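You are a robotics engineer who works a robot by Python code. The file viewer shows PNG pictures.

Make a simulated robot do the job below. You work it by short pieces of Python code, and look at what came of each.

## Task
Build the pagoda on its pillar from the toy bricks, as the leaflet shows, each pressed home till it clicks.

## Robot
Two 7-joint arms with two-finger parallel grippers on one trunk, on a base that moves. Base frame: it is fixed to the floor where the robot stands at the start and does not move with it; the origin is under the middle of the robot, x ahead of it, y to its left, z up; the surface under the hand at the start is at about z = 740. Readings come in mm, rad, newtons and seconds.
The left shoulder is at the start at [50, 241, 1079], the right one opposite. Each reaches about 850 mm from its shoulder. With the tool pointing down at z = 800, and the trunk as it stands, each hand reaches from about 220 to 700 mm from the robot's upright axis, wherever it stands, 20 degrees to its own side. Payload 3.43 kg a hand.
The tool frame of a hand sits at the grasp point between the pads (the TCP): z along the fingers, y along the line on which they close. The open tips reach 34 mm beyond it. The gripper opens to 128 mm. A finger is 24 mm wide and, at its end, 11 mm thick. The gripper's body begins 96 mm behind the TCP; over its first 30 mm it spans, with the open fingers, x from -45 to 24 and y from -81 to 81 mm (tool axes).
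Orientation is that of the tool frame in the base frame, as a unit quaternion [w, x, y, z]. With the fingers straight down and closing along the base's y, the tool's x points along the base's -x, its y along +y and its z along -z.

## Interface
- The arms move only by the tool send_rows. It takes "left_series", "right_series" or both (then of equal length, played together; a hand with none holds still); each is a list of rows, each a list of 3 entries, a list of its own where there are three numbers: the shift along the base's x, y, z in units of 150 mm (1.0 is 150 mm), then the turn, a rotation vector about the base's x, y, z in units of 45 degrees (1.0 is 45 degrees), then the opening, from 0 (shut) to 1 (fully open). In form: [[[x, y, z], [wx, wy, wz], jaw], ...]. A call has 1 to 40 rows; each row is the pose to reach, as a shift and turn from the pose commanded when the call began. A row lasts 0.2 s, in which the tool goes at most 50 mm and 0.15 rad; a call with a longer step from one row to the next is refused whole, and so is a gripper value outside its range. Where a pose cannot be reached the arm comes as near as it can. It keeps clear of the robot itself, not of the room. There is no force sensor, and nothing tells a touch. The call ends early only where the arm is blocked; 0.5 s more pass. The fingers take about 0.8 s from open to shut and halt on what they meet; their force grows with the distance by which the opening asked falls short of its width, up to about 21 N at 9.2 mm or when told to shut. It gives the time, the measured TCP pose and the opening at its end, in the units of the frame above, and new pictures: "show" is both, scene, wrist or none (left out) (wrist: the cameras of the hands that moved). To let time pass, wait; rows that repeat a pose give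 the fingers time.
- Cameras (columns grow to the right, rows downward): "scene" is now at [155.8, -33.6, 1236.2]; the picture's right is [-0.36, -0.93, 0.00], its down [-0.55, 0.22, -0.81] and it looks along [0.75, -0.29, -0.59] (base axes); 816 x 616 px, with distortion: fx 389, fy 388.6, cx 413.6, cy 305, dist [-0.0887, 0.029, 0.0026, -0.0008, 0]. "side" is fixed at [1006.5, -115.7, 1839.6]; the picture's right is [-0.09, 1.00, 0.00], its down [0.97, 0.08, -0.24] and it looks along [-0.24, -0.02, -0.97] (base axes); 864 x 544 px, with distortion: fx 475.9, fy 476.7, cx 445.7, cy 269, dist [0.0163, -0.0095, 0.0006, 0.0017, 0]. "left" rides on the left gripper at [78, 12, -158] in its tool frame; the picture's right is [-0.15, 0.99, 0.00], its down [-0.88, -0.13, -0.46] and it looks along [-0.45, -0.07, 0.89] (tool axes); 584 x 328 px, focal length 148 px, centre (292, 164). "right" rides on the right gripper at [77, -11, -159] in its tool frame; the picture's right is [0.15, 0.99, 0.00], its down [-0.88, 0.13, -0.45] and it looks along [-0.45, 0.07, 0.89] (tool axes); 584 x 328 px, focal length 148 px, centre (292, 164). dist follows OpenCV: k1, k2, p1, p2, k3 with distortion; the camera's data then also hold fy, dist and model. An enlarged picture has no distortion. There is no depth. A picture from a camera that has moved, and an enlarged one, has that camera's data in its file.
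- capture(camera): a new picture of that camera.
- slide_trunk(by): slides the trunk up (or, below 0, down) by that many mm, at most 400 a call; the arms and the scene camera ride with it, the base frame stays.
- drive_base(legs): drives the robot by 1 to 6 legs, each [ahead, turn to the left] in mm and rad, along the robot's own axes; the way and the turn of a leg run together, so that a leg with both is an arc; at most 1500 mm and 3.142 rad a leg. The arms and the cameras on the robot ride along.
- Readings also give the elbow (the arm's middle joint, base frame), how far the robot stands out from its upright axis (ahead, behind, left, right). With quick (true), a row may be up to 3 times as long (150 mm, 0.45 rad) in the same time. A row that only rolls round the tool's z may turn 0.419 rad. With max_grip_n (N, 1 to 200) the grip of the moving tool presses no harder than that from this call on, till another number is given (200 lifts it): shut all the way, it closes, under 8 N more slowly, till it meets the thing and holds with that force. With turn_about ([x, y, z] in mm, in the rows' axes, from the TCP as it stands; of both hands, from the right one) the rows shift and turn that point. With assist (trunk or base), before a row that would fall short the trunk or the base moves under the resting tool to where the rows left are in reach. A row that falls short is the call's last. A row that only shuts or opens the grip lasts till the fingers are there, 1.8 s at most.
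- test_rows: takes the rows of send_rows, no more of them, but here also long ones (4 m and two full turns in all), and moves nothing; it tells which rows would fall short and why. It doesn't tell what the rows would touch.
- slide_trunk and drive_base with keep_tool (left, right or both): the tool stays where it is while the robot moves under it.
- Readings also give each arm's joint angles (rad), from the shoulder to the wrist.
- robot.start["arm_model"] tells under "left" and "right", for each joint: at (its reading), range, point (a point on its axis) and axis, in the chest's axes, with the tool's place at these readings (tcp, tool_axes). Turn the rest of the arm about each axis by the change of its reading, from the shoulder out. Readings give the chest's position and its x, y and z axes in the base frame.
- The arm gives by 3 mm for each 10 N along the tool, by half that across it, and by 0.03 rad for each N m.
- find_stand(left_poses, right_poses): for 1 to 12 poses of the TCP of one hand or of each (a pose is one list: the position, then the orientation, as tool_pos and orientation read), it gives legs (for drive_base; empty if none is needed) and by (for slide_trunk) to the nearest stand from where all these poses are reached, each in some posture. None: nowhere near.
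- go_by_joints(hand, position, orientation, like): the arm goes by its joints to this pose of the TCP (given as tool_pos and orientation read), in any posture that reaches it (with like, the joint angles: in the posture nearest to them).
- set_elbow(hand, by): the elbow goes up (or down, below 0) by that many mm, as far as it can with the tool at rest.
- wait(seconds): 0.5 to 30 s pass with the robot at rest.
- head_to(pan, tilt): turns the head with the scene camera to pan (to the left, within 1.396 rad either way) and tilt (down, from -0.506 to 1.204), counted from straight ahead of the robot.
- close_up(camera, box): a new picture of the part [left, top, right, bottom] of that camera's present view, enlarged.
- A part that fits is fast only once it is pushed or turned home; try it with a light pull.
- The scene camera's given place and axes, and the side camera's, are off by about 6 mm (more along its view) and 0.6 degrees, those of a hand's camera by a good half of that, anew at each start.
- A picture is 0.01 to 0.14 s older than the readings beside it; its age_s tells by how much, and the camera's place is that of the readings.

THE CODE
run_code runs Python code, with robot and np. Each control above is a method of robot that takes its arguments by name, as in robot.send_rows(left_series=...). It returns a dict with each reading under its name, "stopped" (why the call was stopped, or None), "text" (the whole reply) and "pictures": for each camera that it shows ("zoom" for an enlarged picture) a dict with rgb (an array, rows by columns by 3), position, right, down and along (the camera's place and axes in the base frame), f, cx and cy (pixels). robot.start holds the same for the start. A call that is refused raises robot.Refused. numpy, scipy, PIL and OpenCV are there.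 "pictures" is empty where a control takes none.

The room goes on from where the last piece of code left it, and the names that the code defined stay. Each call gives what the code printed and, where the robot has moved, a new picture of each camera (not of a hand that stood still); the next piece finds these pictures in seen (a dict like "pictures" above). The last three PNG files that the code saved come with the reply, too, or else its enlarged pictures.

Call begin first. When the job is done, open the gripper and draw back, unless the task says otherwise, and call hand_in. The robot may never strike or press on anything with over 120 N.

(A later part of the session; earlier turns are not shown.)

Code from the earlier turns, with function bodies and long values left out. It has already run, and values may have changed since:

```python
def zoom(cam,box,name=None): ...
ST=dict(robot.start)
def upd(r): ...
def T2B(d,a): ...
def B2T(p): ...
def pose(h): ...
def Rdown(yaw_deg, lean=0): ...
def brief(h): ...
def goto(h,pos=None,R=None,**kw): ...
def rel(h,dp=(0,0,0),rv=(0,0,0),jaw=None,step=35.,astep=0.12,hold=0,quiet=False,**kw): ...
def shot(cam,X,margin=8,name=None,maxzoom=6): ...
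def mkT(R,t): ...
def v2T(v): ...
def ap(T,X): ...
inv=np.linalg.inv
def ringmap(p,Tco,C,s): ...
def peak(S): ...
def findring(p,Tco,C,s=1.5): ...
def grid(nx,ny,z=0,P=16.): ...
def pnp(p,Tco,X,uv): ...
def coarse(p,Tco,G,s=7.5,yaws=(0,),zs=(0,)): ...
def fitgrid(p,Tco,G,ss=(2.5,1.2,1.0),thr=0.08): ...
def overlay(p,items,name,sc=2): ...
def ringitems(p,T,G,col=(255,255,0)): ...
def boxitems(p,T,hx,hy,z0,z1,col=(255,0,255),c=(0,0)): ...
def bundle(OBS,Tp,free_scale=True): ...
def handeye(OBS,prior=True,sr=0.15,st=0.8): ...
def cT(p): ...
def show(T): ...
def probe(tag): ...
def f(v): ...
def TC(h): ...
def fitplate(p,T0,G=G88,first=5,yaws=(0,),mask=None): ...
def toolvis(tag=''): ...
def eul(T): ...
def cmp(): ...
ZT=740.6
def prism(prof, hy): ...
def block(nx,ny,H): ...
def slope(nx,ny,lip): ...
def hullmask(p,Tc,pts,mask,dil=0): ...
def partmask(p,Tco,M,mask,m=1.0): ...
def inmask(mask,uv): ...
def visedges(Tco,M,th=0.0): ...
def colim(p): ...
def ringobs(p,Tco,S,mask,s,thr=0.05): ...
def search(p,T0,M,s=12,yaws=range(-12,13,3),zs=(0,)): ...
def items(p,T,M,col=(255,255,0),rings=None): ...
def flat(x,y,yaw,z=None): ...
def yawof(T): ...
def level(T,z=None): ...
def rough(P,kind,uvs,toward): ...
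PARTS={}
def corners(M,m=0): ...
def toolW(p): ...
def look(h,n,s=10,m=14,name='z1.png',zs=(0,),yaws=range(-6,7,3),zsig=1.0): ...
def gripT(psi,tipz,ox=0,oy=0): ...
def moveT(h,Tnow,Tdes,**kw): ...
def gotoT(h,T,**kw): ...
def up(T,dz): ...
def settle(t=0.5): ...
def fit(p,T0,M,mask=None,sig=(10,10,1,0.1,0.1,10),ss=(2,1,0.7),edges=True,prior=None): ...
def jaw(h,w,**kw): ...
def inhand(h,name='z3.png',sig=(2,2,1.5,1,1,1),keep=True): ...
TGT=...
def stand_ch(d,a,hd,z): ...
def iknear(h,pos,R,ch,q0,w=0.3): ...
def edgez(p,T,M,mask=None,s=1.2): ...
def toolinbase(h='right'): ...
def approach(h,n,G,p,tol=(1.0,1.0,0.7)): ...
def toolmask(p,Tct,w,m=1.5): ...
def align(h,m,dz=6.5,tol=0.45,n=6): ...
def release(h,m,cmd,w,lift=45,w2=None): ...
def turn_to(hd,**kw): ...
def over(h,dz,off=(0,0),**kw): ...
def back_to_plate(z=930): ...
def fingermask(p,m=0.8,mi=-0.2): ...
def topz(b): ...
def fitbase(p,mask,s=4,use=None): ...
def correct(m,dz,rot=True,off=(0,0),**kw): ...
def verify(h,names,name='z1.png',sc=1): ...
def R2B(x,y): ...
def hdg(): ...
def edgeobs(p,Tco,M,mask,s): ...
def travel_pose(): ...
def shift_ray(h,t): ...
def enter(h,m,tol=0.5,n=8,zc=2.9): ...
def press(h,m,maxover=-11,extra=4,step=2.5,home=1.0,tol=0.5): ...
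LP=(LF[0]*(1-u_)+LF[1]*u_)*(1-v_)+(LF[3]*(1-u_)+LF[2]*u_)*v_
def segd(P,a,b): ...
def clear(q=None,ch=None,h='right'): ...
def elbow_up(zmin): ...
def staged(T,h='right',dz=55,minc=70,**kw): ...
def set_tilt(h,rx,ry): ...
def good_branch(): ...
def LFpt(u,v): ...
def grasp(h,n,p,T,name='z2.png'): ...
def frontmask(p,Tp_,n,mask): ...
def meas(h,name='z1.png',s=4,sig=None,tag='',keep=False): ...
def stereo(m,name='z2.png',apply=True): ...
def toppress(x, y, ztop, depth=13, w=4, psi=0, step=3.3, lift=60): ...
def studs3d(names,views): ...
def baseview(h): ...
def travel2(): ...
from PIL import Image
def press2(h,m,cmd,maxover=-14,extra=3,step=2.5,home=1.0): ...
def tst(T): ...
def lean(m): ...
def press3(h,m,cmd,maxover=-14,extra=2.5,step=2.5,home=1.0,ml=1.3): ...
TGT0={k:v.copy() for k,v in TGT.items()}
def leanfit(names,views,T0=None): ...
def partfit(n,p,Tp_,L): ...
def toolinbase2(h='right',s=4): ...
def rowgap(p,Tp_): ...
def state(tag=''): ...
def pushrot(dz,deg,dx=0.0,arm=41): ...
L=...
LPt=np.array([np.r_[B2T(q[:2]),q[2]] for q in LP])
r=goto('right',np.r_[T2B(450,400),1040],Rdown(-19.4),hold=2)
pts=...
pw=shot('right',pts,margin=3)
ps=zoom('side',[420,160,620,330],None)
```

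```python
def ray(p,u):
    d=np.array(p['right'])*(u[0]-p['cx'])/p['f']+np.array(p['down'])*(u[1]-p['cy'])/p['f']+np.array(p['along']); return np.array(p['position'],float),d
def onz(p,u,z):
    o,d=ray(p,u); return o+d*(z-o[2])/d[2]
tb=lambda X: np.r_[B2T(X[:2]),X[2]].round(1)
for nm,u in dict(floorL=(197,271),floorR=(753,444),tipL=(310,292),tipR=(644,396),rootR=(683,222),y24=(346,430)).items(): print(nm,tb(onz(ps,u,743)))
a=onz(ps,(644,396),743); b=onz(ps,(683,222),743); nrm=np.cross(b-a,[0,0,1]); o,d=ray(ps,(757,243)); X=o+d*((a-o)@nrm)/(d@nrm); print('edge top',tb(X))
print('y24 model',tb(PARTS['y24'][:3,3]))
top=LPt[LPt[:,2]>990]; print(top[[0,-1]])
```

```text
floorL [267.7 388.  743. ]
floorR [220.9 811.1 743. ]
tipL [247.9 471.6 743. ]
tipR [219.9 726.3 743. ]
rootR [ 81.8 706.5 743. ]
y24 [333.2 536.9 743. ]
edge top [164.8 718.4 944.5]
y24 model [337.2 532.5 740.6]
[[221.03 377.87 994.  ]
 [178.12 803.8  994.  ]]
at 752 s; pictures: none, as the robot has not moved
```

```python
fl=[np.r_[T2B(d0+(d1-d0)*t,a0+(a1-a0)*t),743+(945-743)*t] for (d0,a0,d1,a1) in [(248,472,193,464),(220,726,165,718)] for t in np.linspace(0,1,25)]
LP=np.vstack([LP,fl])
def boxclear(T=None):
    if T is None: P,R=pose('right'); T=mkT(R,P)
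    X=ap(inv(T),LP); lo=np.array([-48,-86,-160]); hi=np.array([32,86,-96])
    return round(float(np.linalg.norm(np.maximum(0,np.maximum(lo-X,X-hi)),axis=1).min()))
G=gripT(0,0.1); Tg=level(PARTS['y24'],ZT)@G; print('box clearance at grip',boxclear(Tg),boxclear(up(Tg,55)),boxclear(up(Tg,110)))
back=np.r_[T2B(50,0)-T2B(0,0),0]
T1=up(Tg,270); T1[:3,3]+=back
r=gotoT('right',T1,jaw=78/128); print(clear(),boxclear(),ST['right_joint angles'])
T2=up(Tg,110); T2[:3,3]+=back*0.8
ok=staged(T2,minc=60); print(ok,boxclear())
```

```text
box clearance at grip 53 40 40
right p=[ 839.3  -43.6 1046.3] yaw=-81.24 zaxis=[-0.27  0.39] w=77.6 elbow=[661.6, -284.4, 1239.0] chestz=1232.1 stop=None
{'upper': 200, 'fore': 226, 'wrist': 210, 'body': 165, 'cam': 228, 'fing': 106} 172 [1.667, 1.396, -1.525, 1.667, 1.609, -1.705, 2.414]
991 [1.555, 1.414, -1.569, 1.703, 1.564, -1.557, 2.431] 1229.1 {'upper': 196, 'fore': 205, 'wrist': 169, 'body': 119, 'cam': 180, 'fing': 103}
940 [1.452, 1.389, -1.611, 1.684, 1.529, -1.419, 2.436] 1221.7 {'upper': 189, 'fore': 181, 'wrist': 138, 'body': 85, 'cam': 141, 'fing': 108}
882 [1.419, 1.361, -1.752, 1.656, 1.506, -1.248, 2.445] 1215.8 {'upper': 182, 'fore': 151, 'wrist': 113, 'body': 61, 'cam': 106, 'fing': 87}
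True 78
at 758 s; pictures: scene, right, side
```

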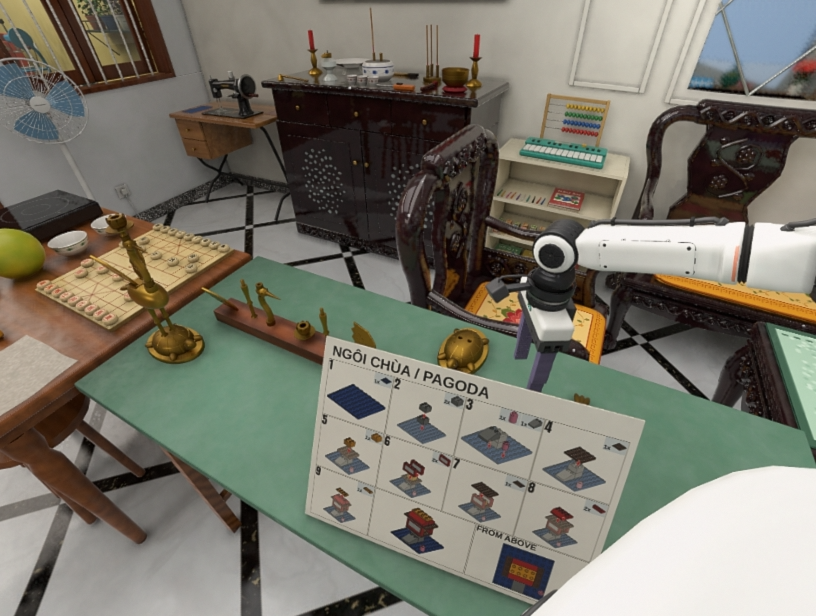

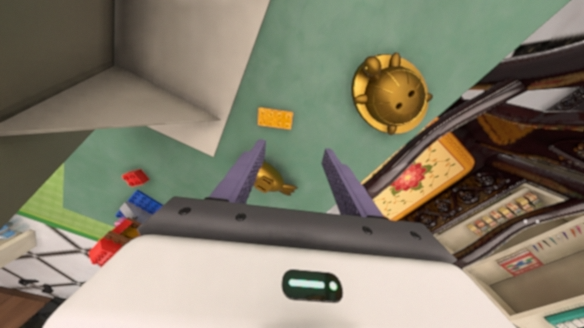

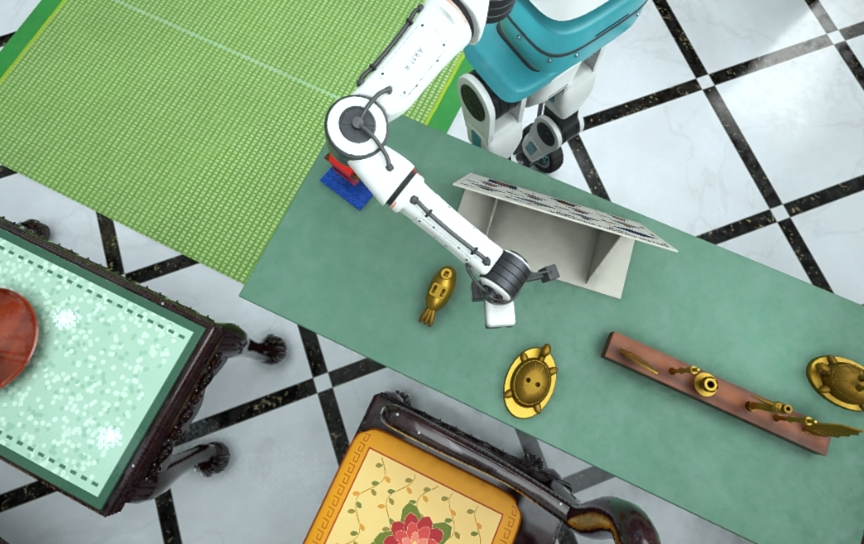

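```python
T2=up(Tg,40); T2[:3,3]+=back*0.5
ok=staged(T2,minc=55,dz=40); print(ok,boxclear()); settle()
p,T=look('right','y24',s=10)
print(B2T(PARTS['y24'][:2,3]))
Tg=level(PARTS['y24'],ZT)@G; print(boxclear(Tg))
```

```text
846 [1.346, 1.328, -1.773, 1.63, 1.484, -1.155, 2.464] 1207.1 {'upper': 174, 'fore': 129, 'wrist': 104, 'body': 57, 'cam': 91, 'fing': 74}
816 [1.279, 1.279, -1.791, 1.599, 1.47, -1.08, 2.491] 1198.5 {'upper': 163, 'fore': 108, 'wrist': 95, 'body': 60, 'cam': 81, 'fing': 57}
True 67
y24 [788.9  -31.37 741.23] eul [ -0.02  -0.1  -80.43] {'nr': 7, 'ne': 84, 'er': 0.08, 'ee': 0.05}
[332.39 528.02]
46
at 760 s; pictures: scene, right, side, z1.png
```

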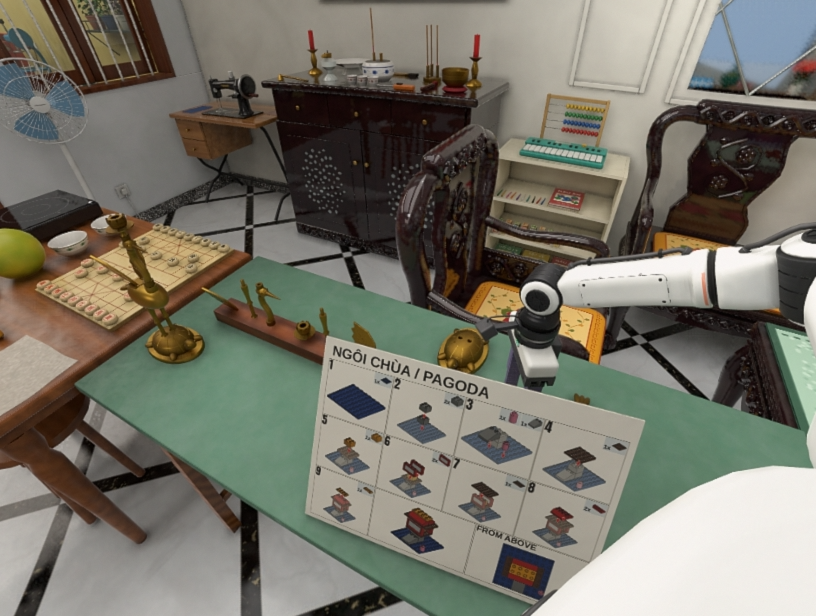

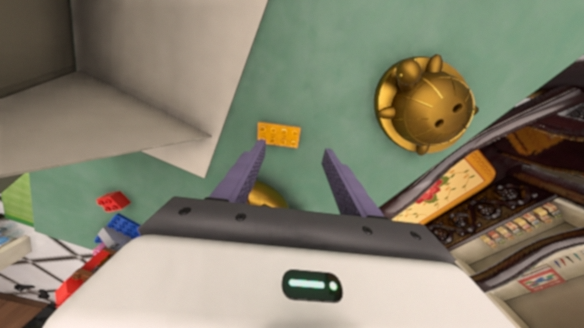

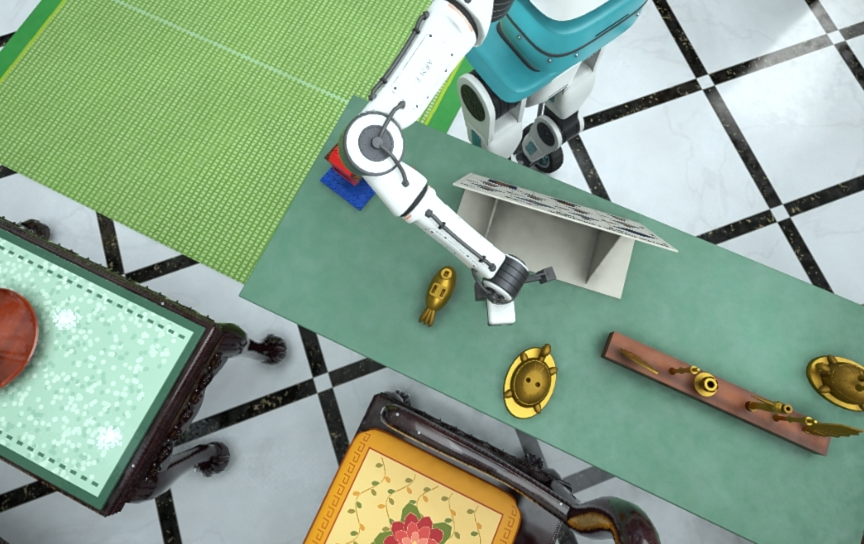

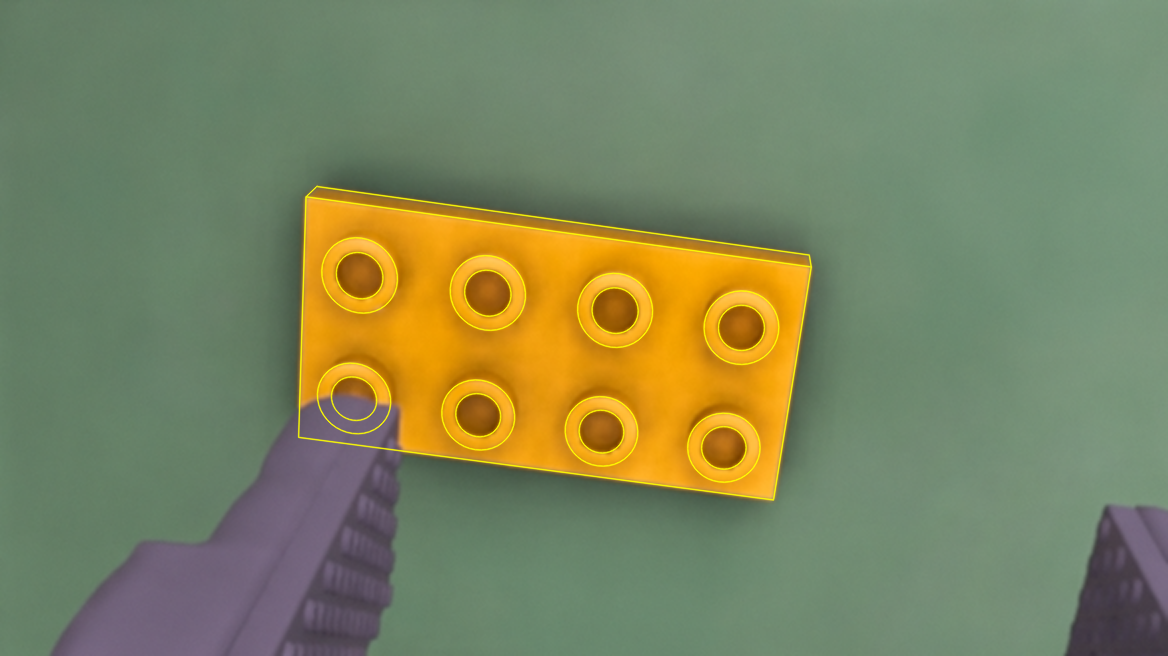

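```python
G=gripT(0,0.3)
r=moveT('right',toolW(p),up(PARTS['y24']@G,24),hold=2,step=15,quiet=True); settle(); print(clear(),boxclear())
p,T=look('right','y24',s=5)
if clear()['fore']<75: elbow_up(ST['right_elbow'][2]+25); settle(); p,T=look('right','y24',s=5); print(clear())
p,T=approach('right','y24',G,p,tol=(1,1,0.55)); print(clear(),boxclear())
```

```text
{'upper': 161, 'fore': 79, 'wrist': 68, 'body': 31, 'cam': 56, 'fing': 30} 50
y24 [788.84 -30.68 741.74] eul [ -0.02  -0.09 -80.42] {'nr': 8, 'ne': 88, 'er': 0.08, 'ee': 0.04}
y24 [789.39 -31.06 740.54] eul [ -0.01  -0.11 -80.51] {'nr': 8, 'ne': 87, 'er': 0.09, 'ee': 0.07}
  grip err (tool axes) [  1.38   0.63 -11.65] eul [-0.1  -0.32 -0.38]
y24 [789.55 -29.55 741.58] eul [ -0.01  -0.11 -80.56] {'nr': 8, 'ne': 87, 'er': 0.1, 'ee': 0.06}
  grip err (tool axes) [ 1.26 -0.59  0.15] eul [-0.08  0.17  0.15]
y24 [789.73 -30.26 741.09] eul [ -0.    -0.11 -80.48] {'nr': 8, 'ne': 86, 'er': 0.1, 'ee': 0.07}
  grip err (tool axes) [ 0.23 -0.57 -0.9 ] eul [-0.05  0.12  0.16]
y24 [789.32 -31.17 740.04] eul [ -0.01  -0.11 -80.45] {'nr': 8, 'ne': 86, 'er': 0.1, 'ee': 0.06}
  grip err (tool axes) [-0.45  0.45 -0.87] eul [ 0.03 -0.36 -0.32]
{'upper': 154, 'fore': 70, 'wrist': 66, 'body': 24, 'cam': 64, 'fing': 22} 47
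at 767 s; pictures: scene, right, side, z1.png
```

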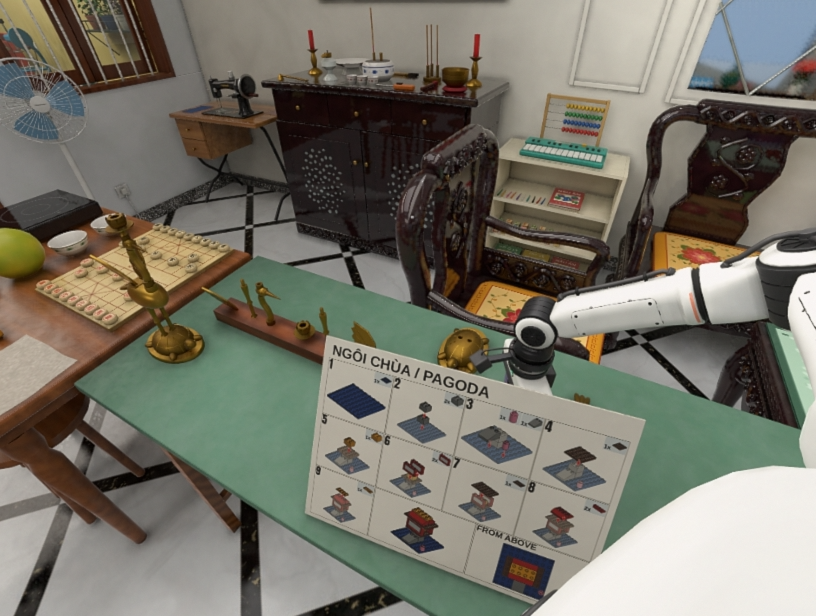

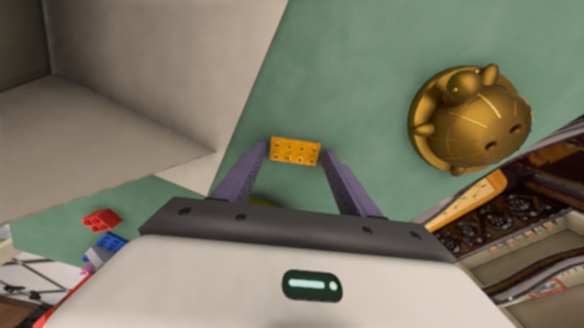

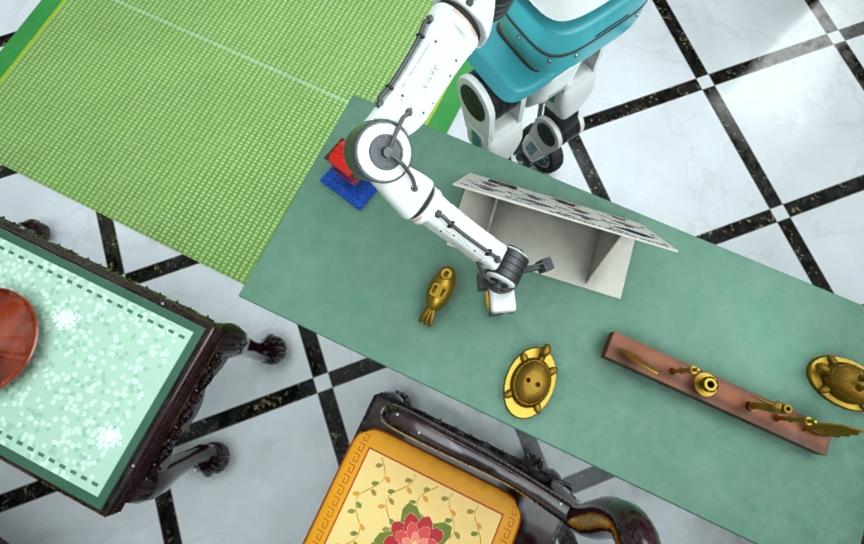

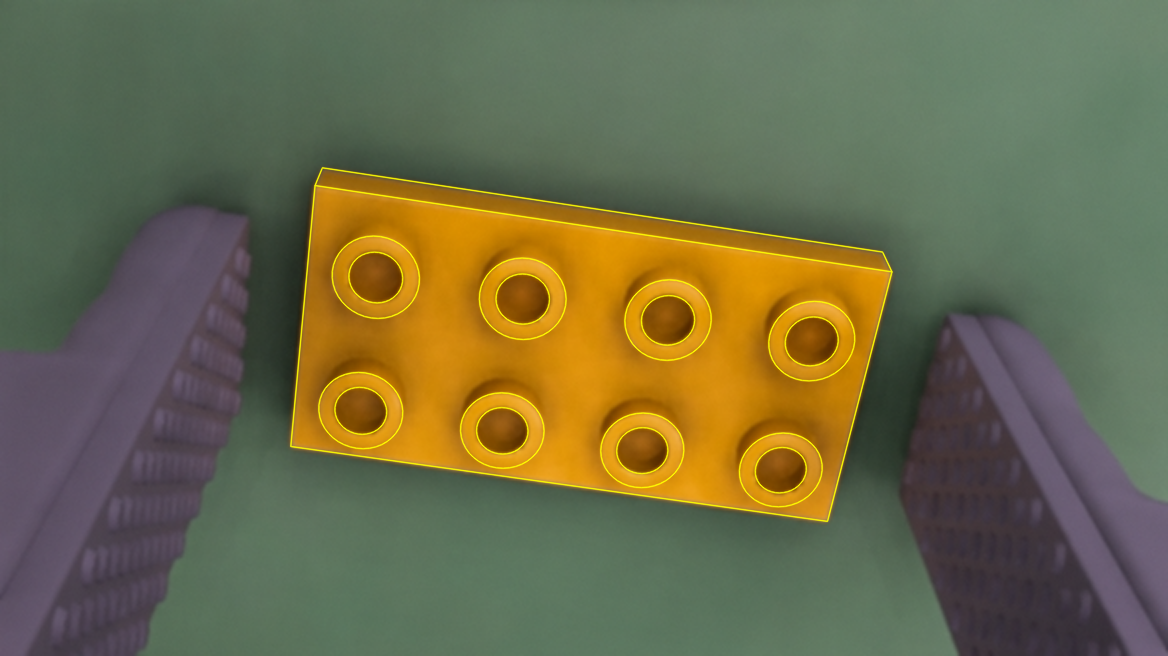

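```python
for it in range(4):
    E=inv(PARTS['y24']@G)@toolW(p)
    if abs(E[2,3])<0.55 and np.abs(E[:2,3]).max()<1.2: break
    rel('right',[0,0,E[2,3]*0.9],hold=2,quiet=True) if np.abs(E[:2,3]).max()<0.8 else moveT('right',toolW(p),PARTS['y24']@G,hold=2,quiet=True)
    settle(); p,T=look('right','y24',s=3,yaws=(0,)); print(show(inv(PARTS['y24']@G)@toolW(p)))
grasp('right','y24',p,T)
rel('right',back*0.2+[0,0,15],step=8,quiet=True); settle()
q,T1=inhand('right',sig=(1,1,0.3,0.05,0.05,0.5))
```

```text
y24 [790.11 -31.59 740.71] eul [ -0.01  -0.11 -80.49] {'nr': 8, 'ne': 86, 'er': 0.09, 'ee': 0.07}
[-0.39  0.42  0.61] eul [-0.   -0.34 -0.33]
y24 [790.04 -31.61 740.76] eul [ -0.01  -0.11 -80.49] {'nr': 8, 'ne': 86, 'er': 0.11, 'ee': 0.06}
[-0.43  0.39  0.62] eul [ 0.   -0.37 -0.32]
y24 [789.49 -31.19 741.73] eul [ -0.02  -0.11 -80.55] {'nr': 8, 'ne': 86, 'er': 0.09, 'ee': 0.07}
[-1.43  0.41 -0.45] eul [ 0.05 -0.33 -0.31]
y24 [790.69 -31.59 741.88] eul [ -0.02  -0.12 -80.51] {'nr': 8, 'ne': 87, 'er': 0.09, 'ee': 0.08}
[0.32 0.35 0.18] eul [-0.    0.11  0.18]
width 63.1 None
in tool [-0.52  0.23 34.21] eul [-179.99    0.03  179.82] {'nr': 8, 'ne': 64, 'er': 0.1, 'ee': 0.1} w 63.1
in tool [-0.52  0.25 34.3 ] eul [-179.99    0.06  179.84] {'nr': 8, 'ne': 65, 'er': 0.1, 'ee': 0.09} w 63.1
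at 775 s; pictures: scene, right, side, z1.png, z2.png, z3.png
```

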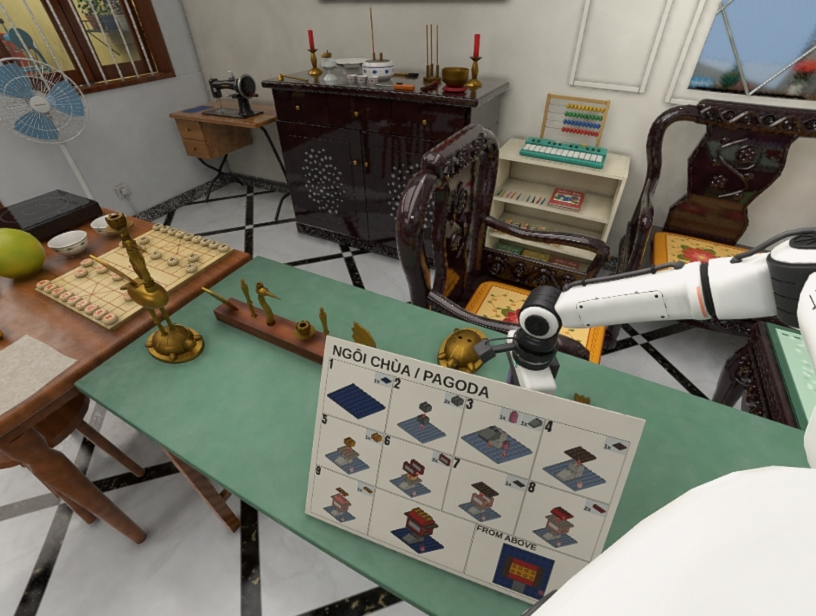

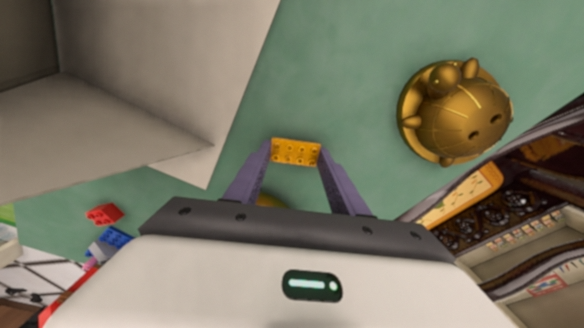

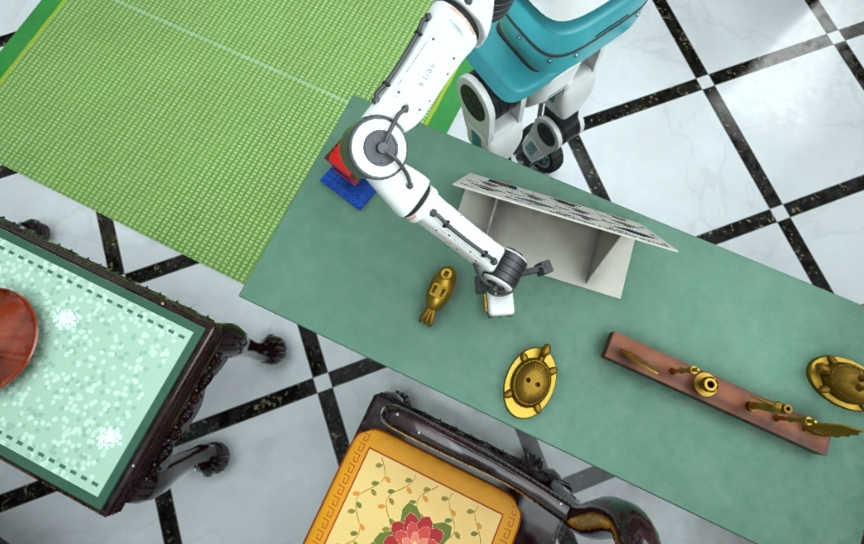

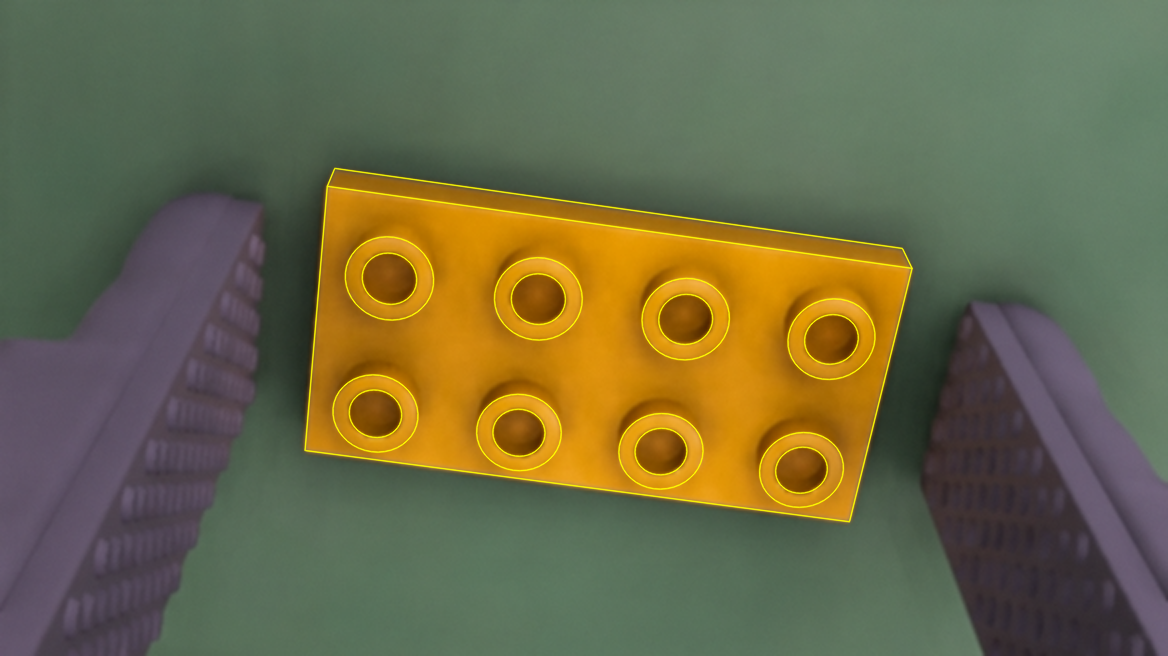

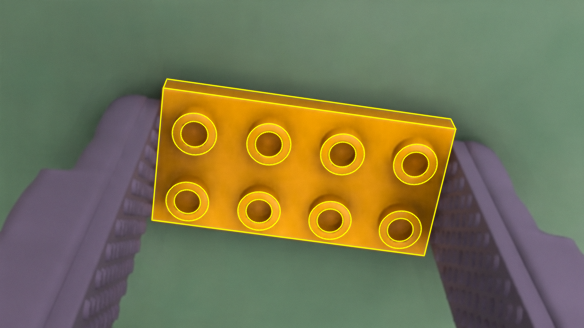

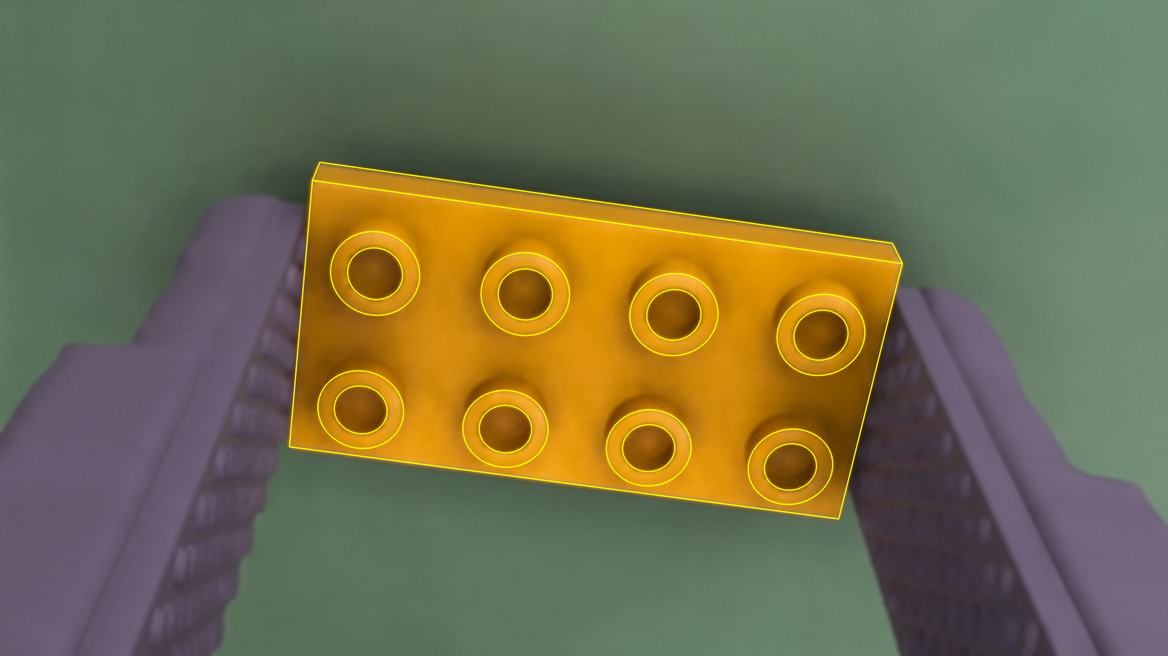

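```python
rel('right',back*0.7+[0,0,35],step=20,quiet=True); print(clear(),boxclear())
P,R=pose('right'); ok=staged(mkT(R,[P[0]+10,P[1]-4,1075]),minc=55); print(ok); assert ok
travel2(); print(clear())
r=turn_to(8); print(r['stopped']); upd(robot.head_to(pan=-0.6,tilt=0.85))
q,T1=inhand('right',sig=(1,1,0.3,0.05,0.05,0.5),keep=False)
```

```text
{'upper': 168, 'fore': 121, 'wrist': 109, 'body': 70, 'cam': 94, 'fing': 72} 80
873 [1.393, 1.356, -1.745, 1.635, 1.508, -1.225, 2.424] 1210.7 {'upper': 180, 'fore': 148, 'wrist': 115, 'body': 64, 'cam': 105, 'fing': 88}
927 [1.47, 1.405, -1.667, 1.682, 1.532, -1.377, 2.41] 1221.7 {'upper': 190, 'fore': 176, 'wrist': 134, 'body': 80, 'cam': 134, 'fing': 104}
975 [1.536, 1.415, -1.592, 1.696, 1.559, -1.515, 2.41] 1225.5 {'upper': 194, 'fore': 198, 'wrist': 159, 'body': 109, 'cam': 167, 'fing': 109}
1024 [1.606, 1.414, -1.515, 1.684, 1.587, -1.656, 2.402] 1230.9 {'upper': 198, 'fore': 218, 'wrist': 194, 'body': 148, 'cam': 209, 'fing': 104}
1074 [1.721, 1.393, -1.497, 1.649, 1.616, -1.787, 2.393] 1246.6 {'upper': 202, 'fore': 235, 'wrist': 234, 'body': 191, 'cam': 253, 'fing': 119}
True
right p=[ 885.9   15.6 1076.5] yaw=1.26 zaxis=[0. 0.] w=63.1 elbow=[700.2, -214.9, 1256.6] chestz=1227.8 stop=None
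[1.775, 1.127, -1.587, 1.354, 1.621, -1.756, 0.934]
{'upper': 194, 'fore': 227, 'wrist': 253, 'body': 241, 'cam': 251, 'fing': 181}
base [208.3, 43.9, -0.226] table coords [-240.25  406.16] hd rel 6.5 None 787.2
None
in tool [-0.87  0.32 34.79] eul [-179.99    0.04  179.84] {'nr': 8, 'ne': 66, 'er': 0.21, 'ee': 0.16} w 63.1
at 788 s; pictures: scene, right, left, side, z3.png
```

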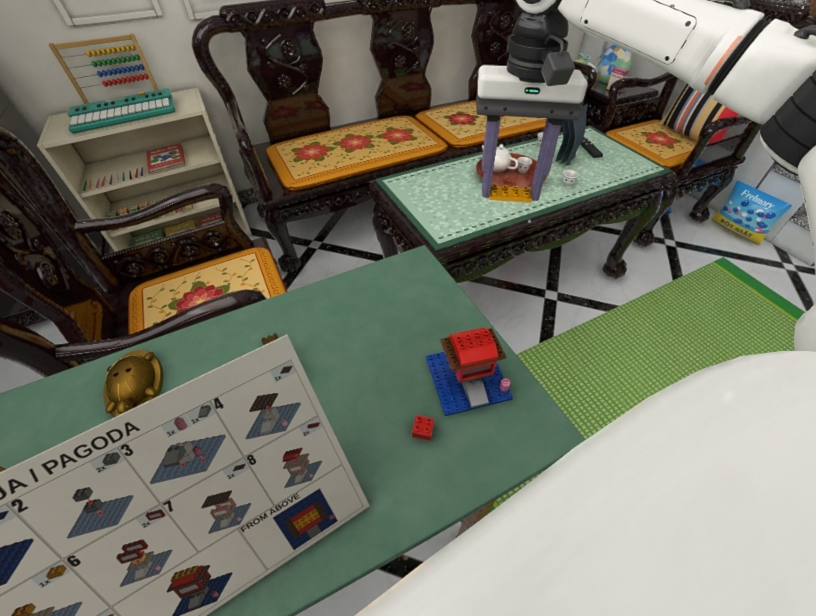

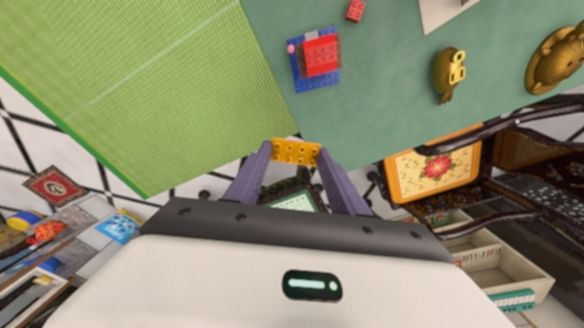

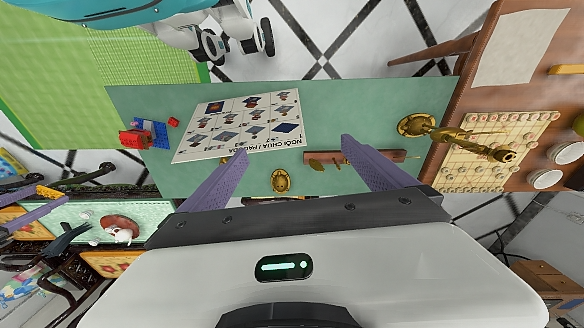

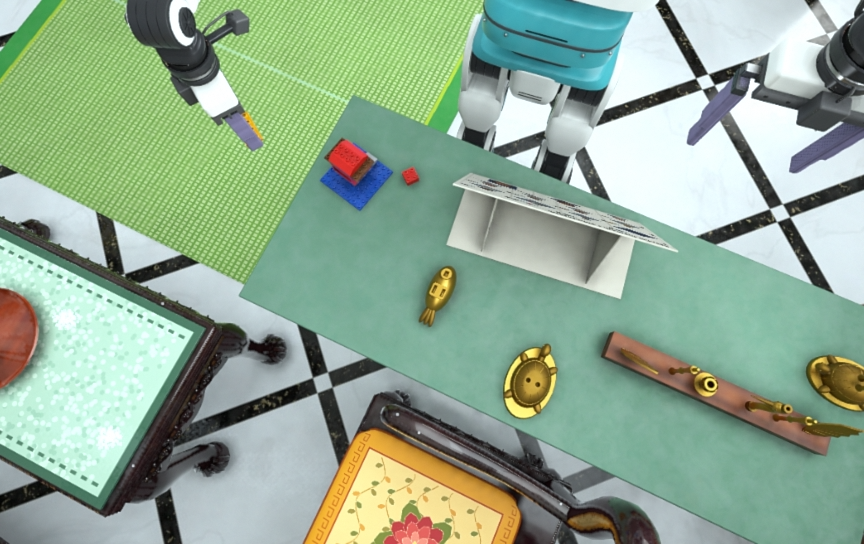

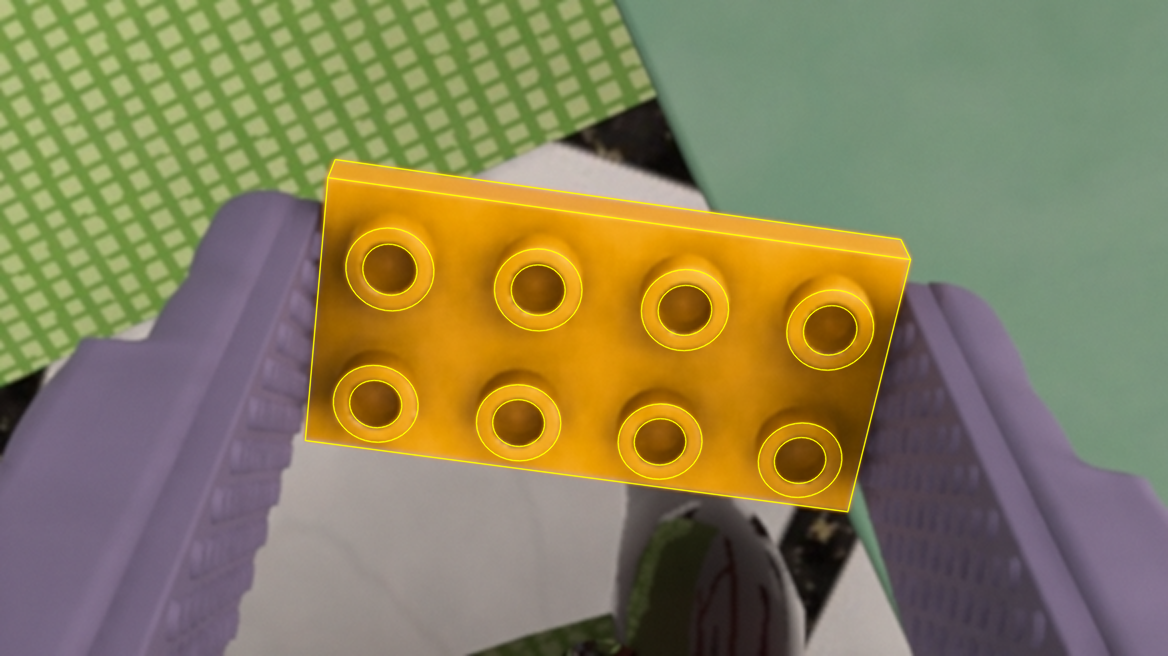

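```python
TGT['y24']=v2T(np.r_[TGT['y24'][:3,3],0,0,0]); print(TGT['y24'][:3,3])
r=over('right',70); assert not r['short']
r=over('right',24,hold=2); settle()
m=meas('right',s=7); m=stereo(m)
correct(m,10); m=meas('right',name=None); m=stereo(m); m=meas('right'); m=stereo(m)
```

```text
[  0.75  -0.03 115.34]
right p=[ 530.2 -383.1  957.4] yaw=-32.41 zaxis=[-0.3   0.21] w=63.1 elbow=[257.6, -510.8, 1220.2] chestz=1227.8 stop=None
right p=[ 525.6 -385.2  916.3] yaw=-32.41 zaxis=[ 0.16 -0.28] w=63.1 elbow=[260.6, -511.0, 1214.4] chestz=1229.9 stop=None
 ERR [-1.28 -1.7  25.9 ] deg [-0.09 -0.37 -0.17] | slip [ 0.05 -0.04 -0.  ] | base [ 526.46 -383.39  740.77] -32.23 tcpz 916.5 w 63.1 [6, 64, 0.03, 0.06] [14, 194, 0.06, 0.18]
stereo: along ray -0.85 miss 0.16 angle 25.0 ERR [-1.62 -1.76 26.68] {'nr': 4, 'ne': 33, 'er': 0.04, 'ee': 0.02} {'nr': 28, 'ne': 323, 'er': 0.08, 'ee': 0.08}
 ERR [-0.81 -0.89  9.61] deg [-0.01  0.04 -0.25] | slip [-0.04  0.    0.  ] | base [ 526.64 -384.5   742.03] -32.15 tcpz 898.5 w 63.1 [7, 64, 0.08, 0.08] [14, 162, 0.06, 0.16]
stereo: along ray 0.27 miss 0.07 angle 24.0 ERR [-0.71 -0.87  9.37] {'nr': 4, 'ne': 33, 'er': 0.03, 'ee': 0.02} {'nr': 27, 'ne': 318, 'er': 0.06, 'ee': 0.07}
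 ERR [-0.71 -0.86  9.33] deg [-0.   -0.02 -0.16] | slip [-0. -0.  0.] | base [ 526.62 -384.54  742.06] -32.17 tcpz 898.5 w 63.1 [7, 64, 0.05, 0.07] [14, 169, 0.06, 0.18]
stereo: along ray -0.07 miss 0.09 angle 24.0 ERR [-0.74 -0.86  9.4 ] {'nr': 4, 'ne': 33, 'er': 0.03, 'ee': 0.02} {'nr': 27, 'ne': 313, 'er': 0.06, 'ee': 0.07}
at 794 s; pictures: scene, right, side, z1.png, z2.png
```

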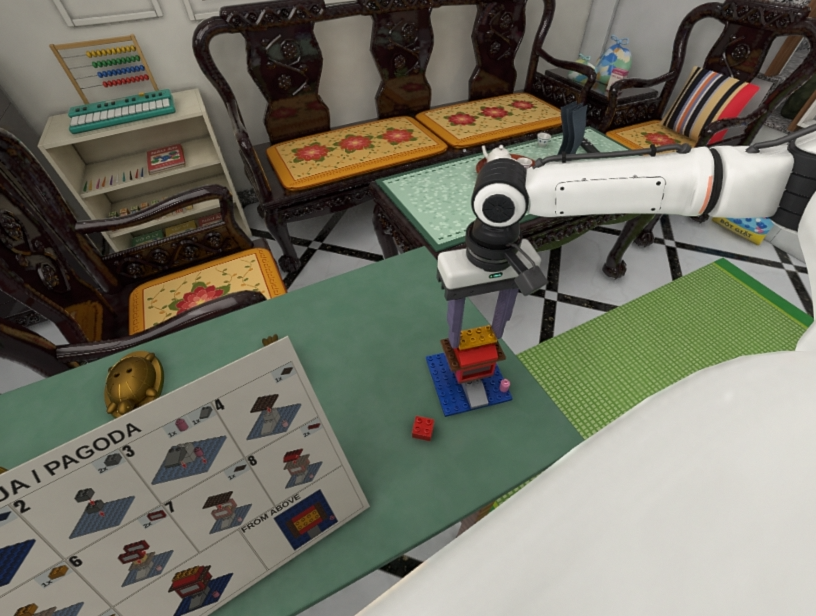

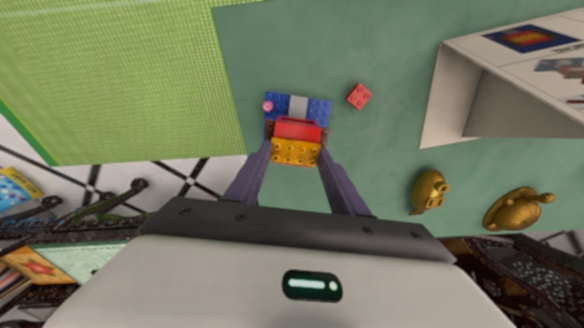

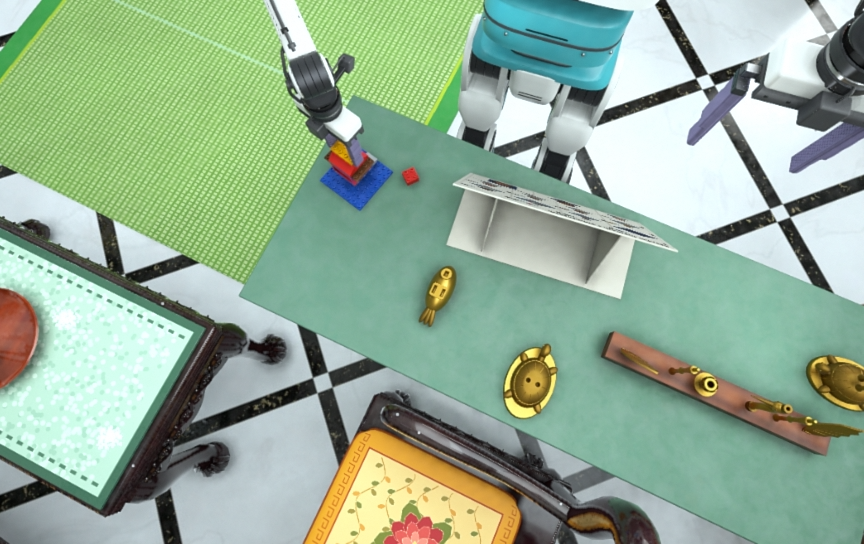

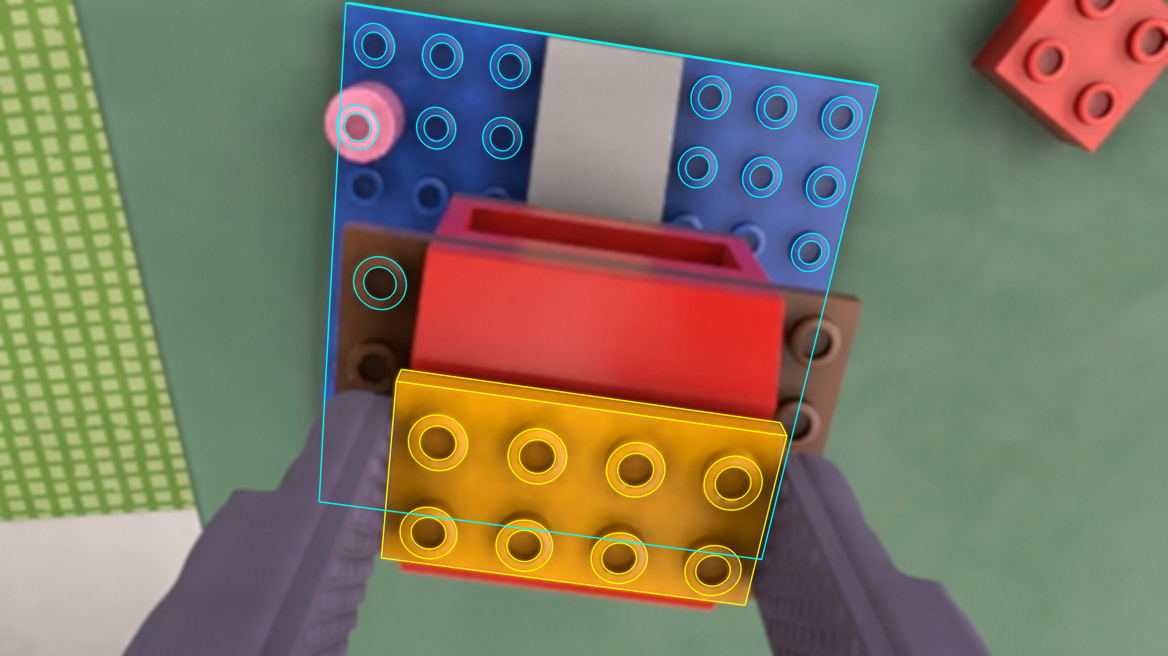

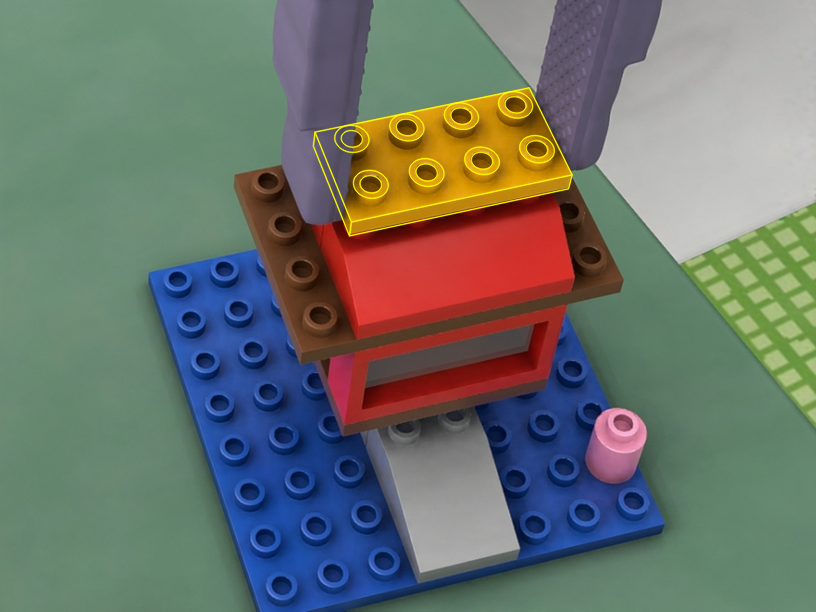

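```python
m=align('right',m,6.5,tol=0.9,n=3)
m,ok=enter('right',m,tol=0.45,n=10); print(ok)
m=meas('right'); m=stereo(m,apply=False)
```

```text
ERR [-0.5   0.15  7.42] deg [-0.03 -0.12 -0.18] | slip [0.02 0.   0.  ] | base [ 526.53 -385.11  740.32] -32.14 tcpz 897.2 w 63.1 [7, 64, 0.06, 0.08] [14, 185, 0.06, 0.17]
entry ERR [-0.22  0.06  3.8 ] deg [ 0.   -0.03 -0.02] | slip [0.   0.01 0.  ] | base [ 527.01 -384.61  740.79] -32.35 tcpz 893.1 w 63.1 [7, 64, 0.08, 0.1] [14, 182, 0.11, 0.14]
True
 ERR [-0.2   0.06  3.8 ] deg [ 0.01 -0.01 -0.02] | slip [ 0.01 -0.01  0.  ] | base [ 526.99 -384.64  740.79] -32.35 tcpz 893.1 w 63.1 [7, 62, 0.06, 0.1] [14, 184, 0.13, 0.13]
stereo: along ray 0.48 miss 0.03 angle 24.0 ERR [-0.01  0.1   3.35] {'nr': 4, 'ne': 33, 'er': 0.04, 'ee': 0.02} {'nr': 26, 'ne': 296, 'er': 0.06, 'ee': 0.07}
at 796 s; pictures: scene, right, side, z1.png, z2.png
```

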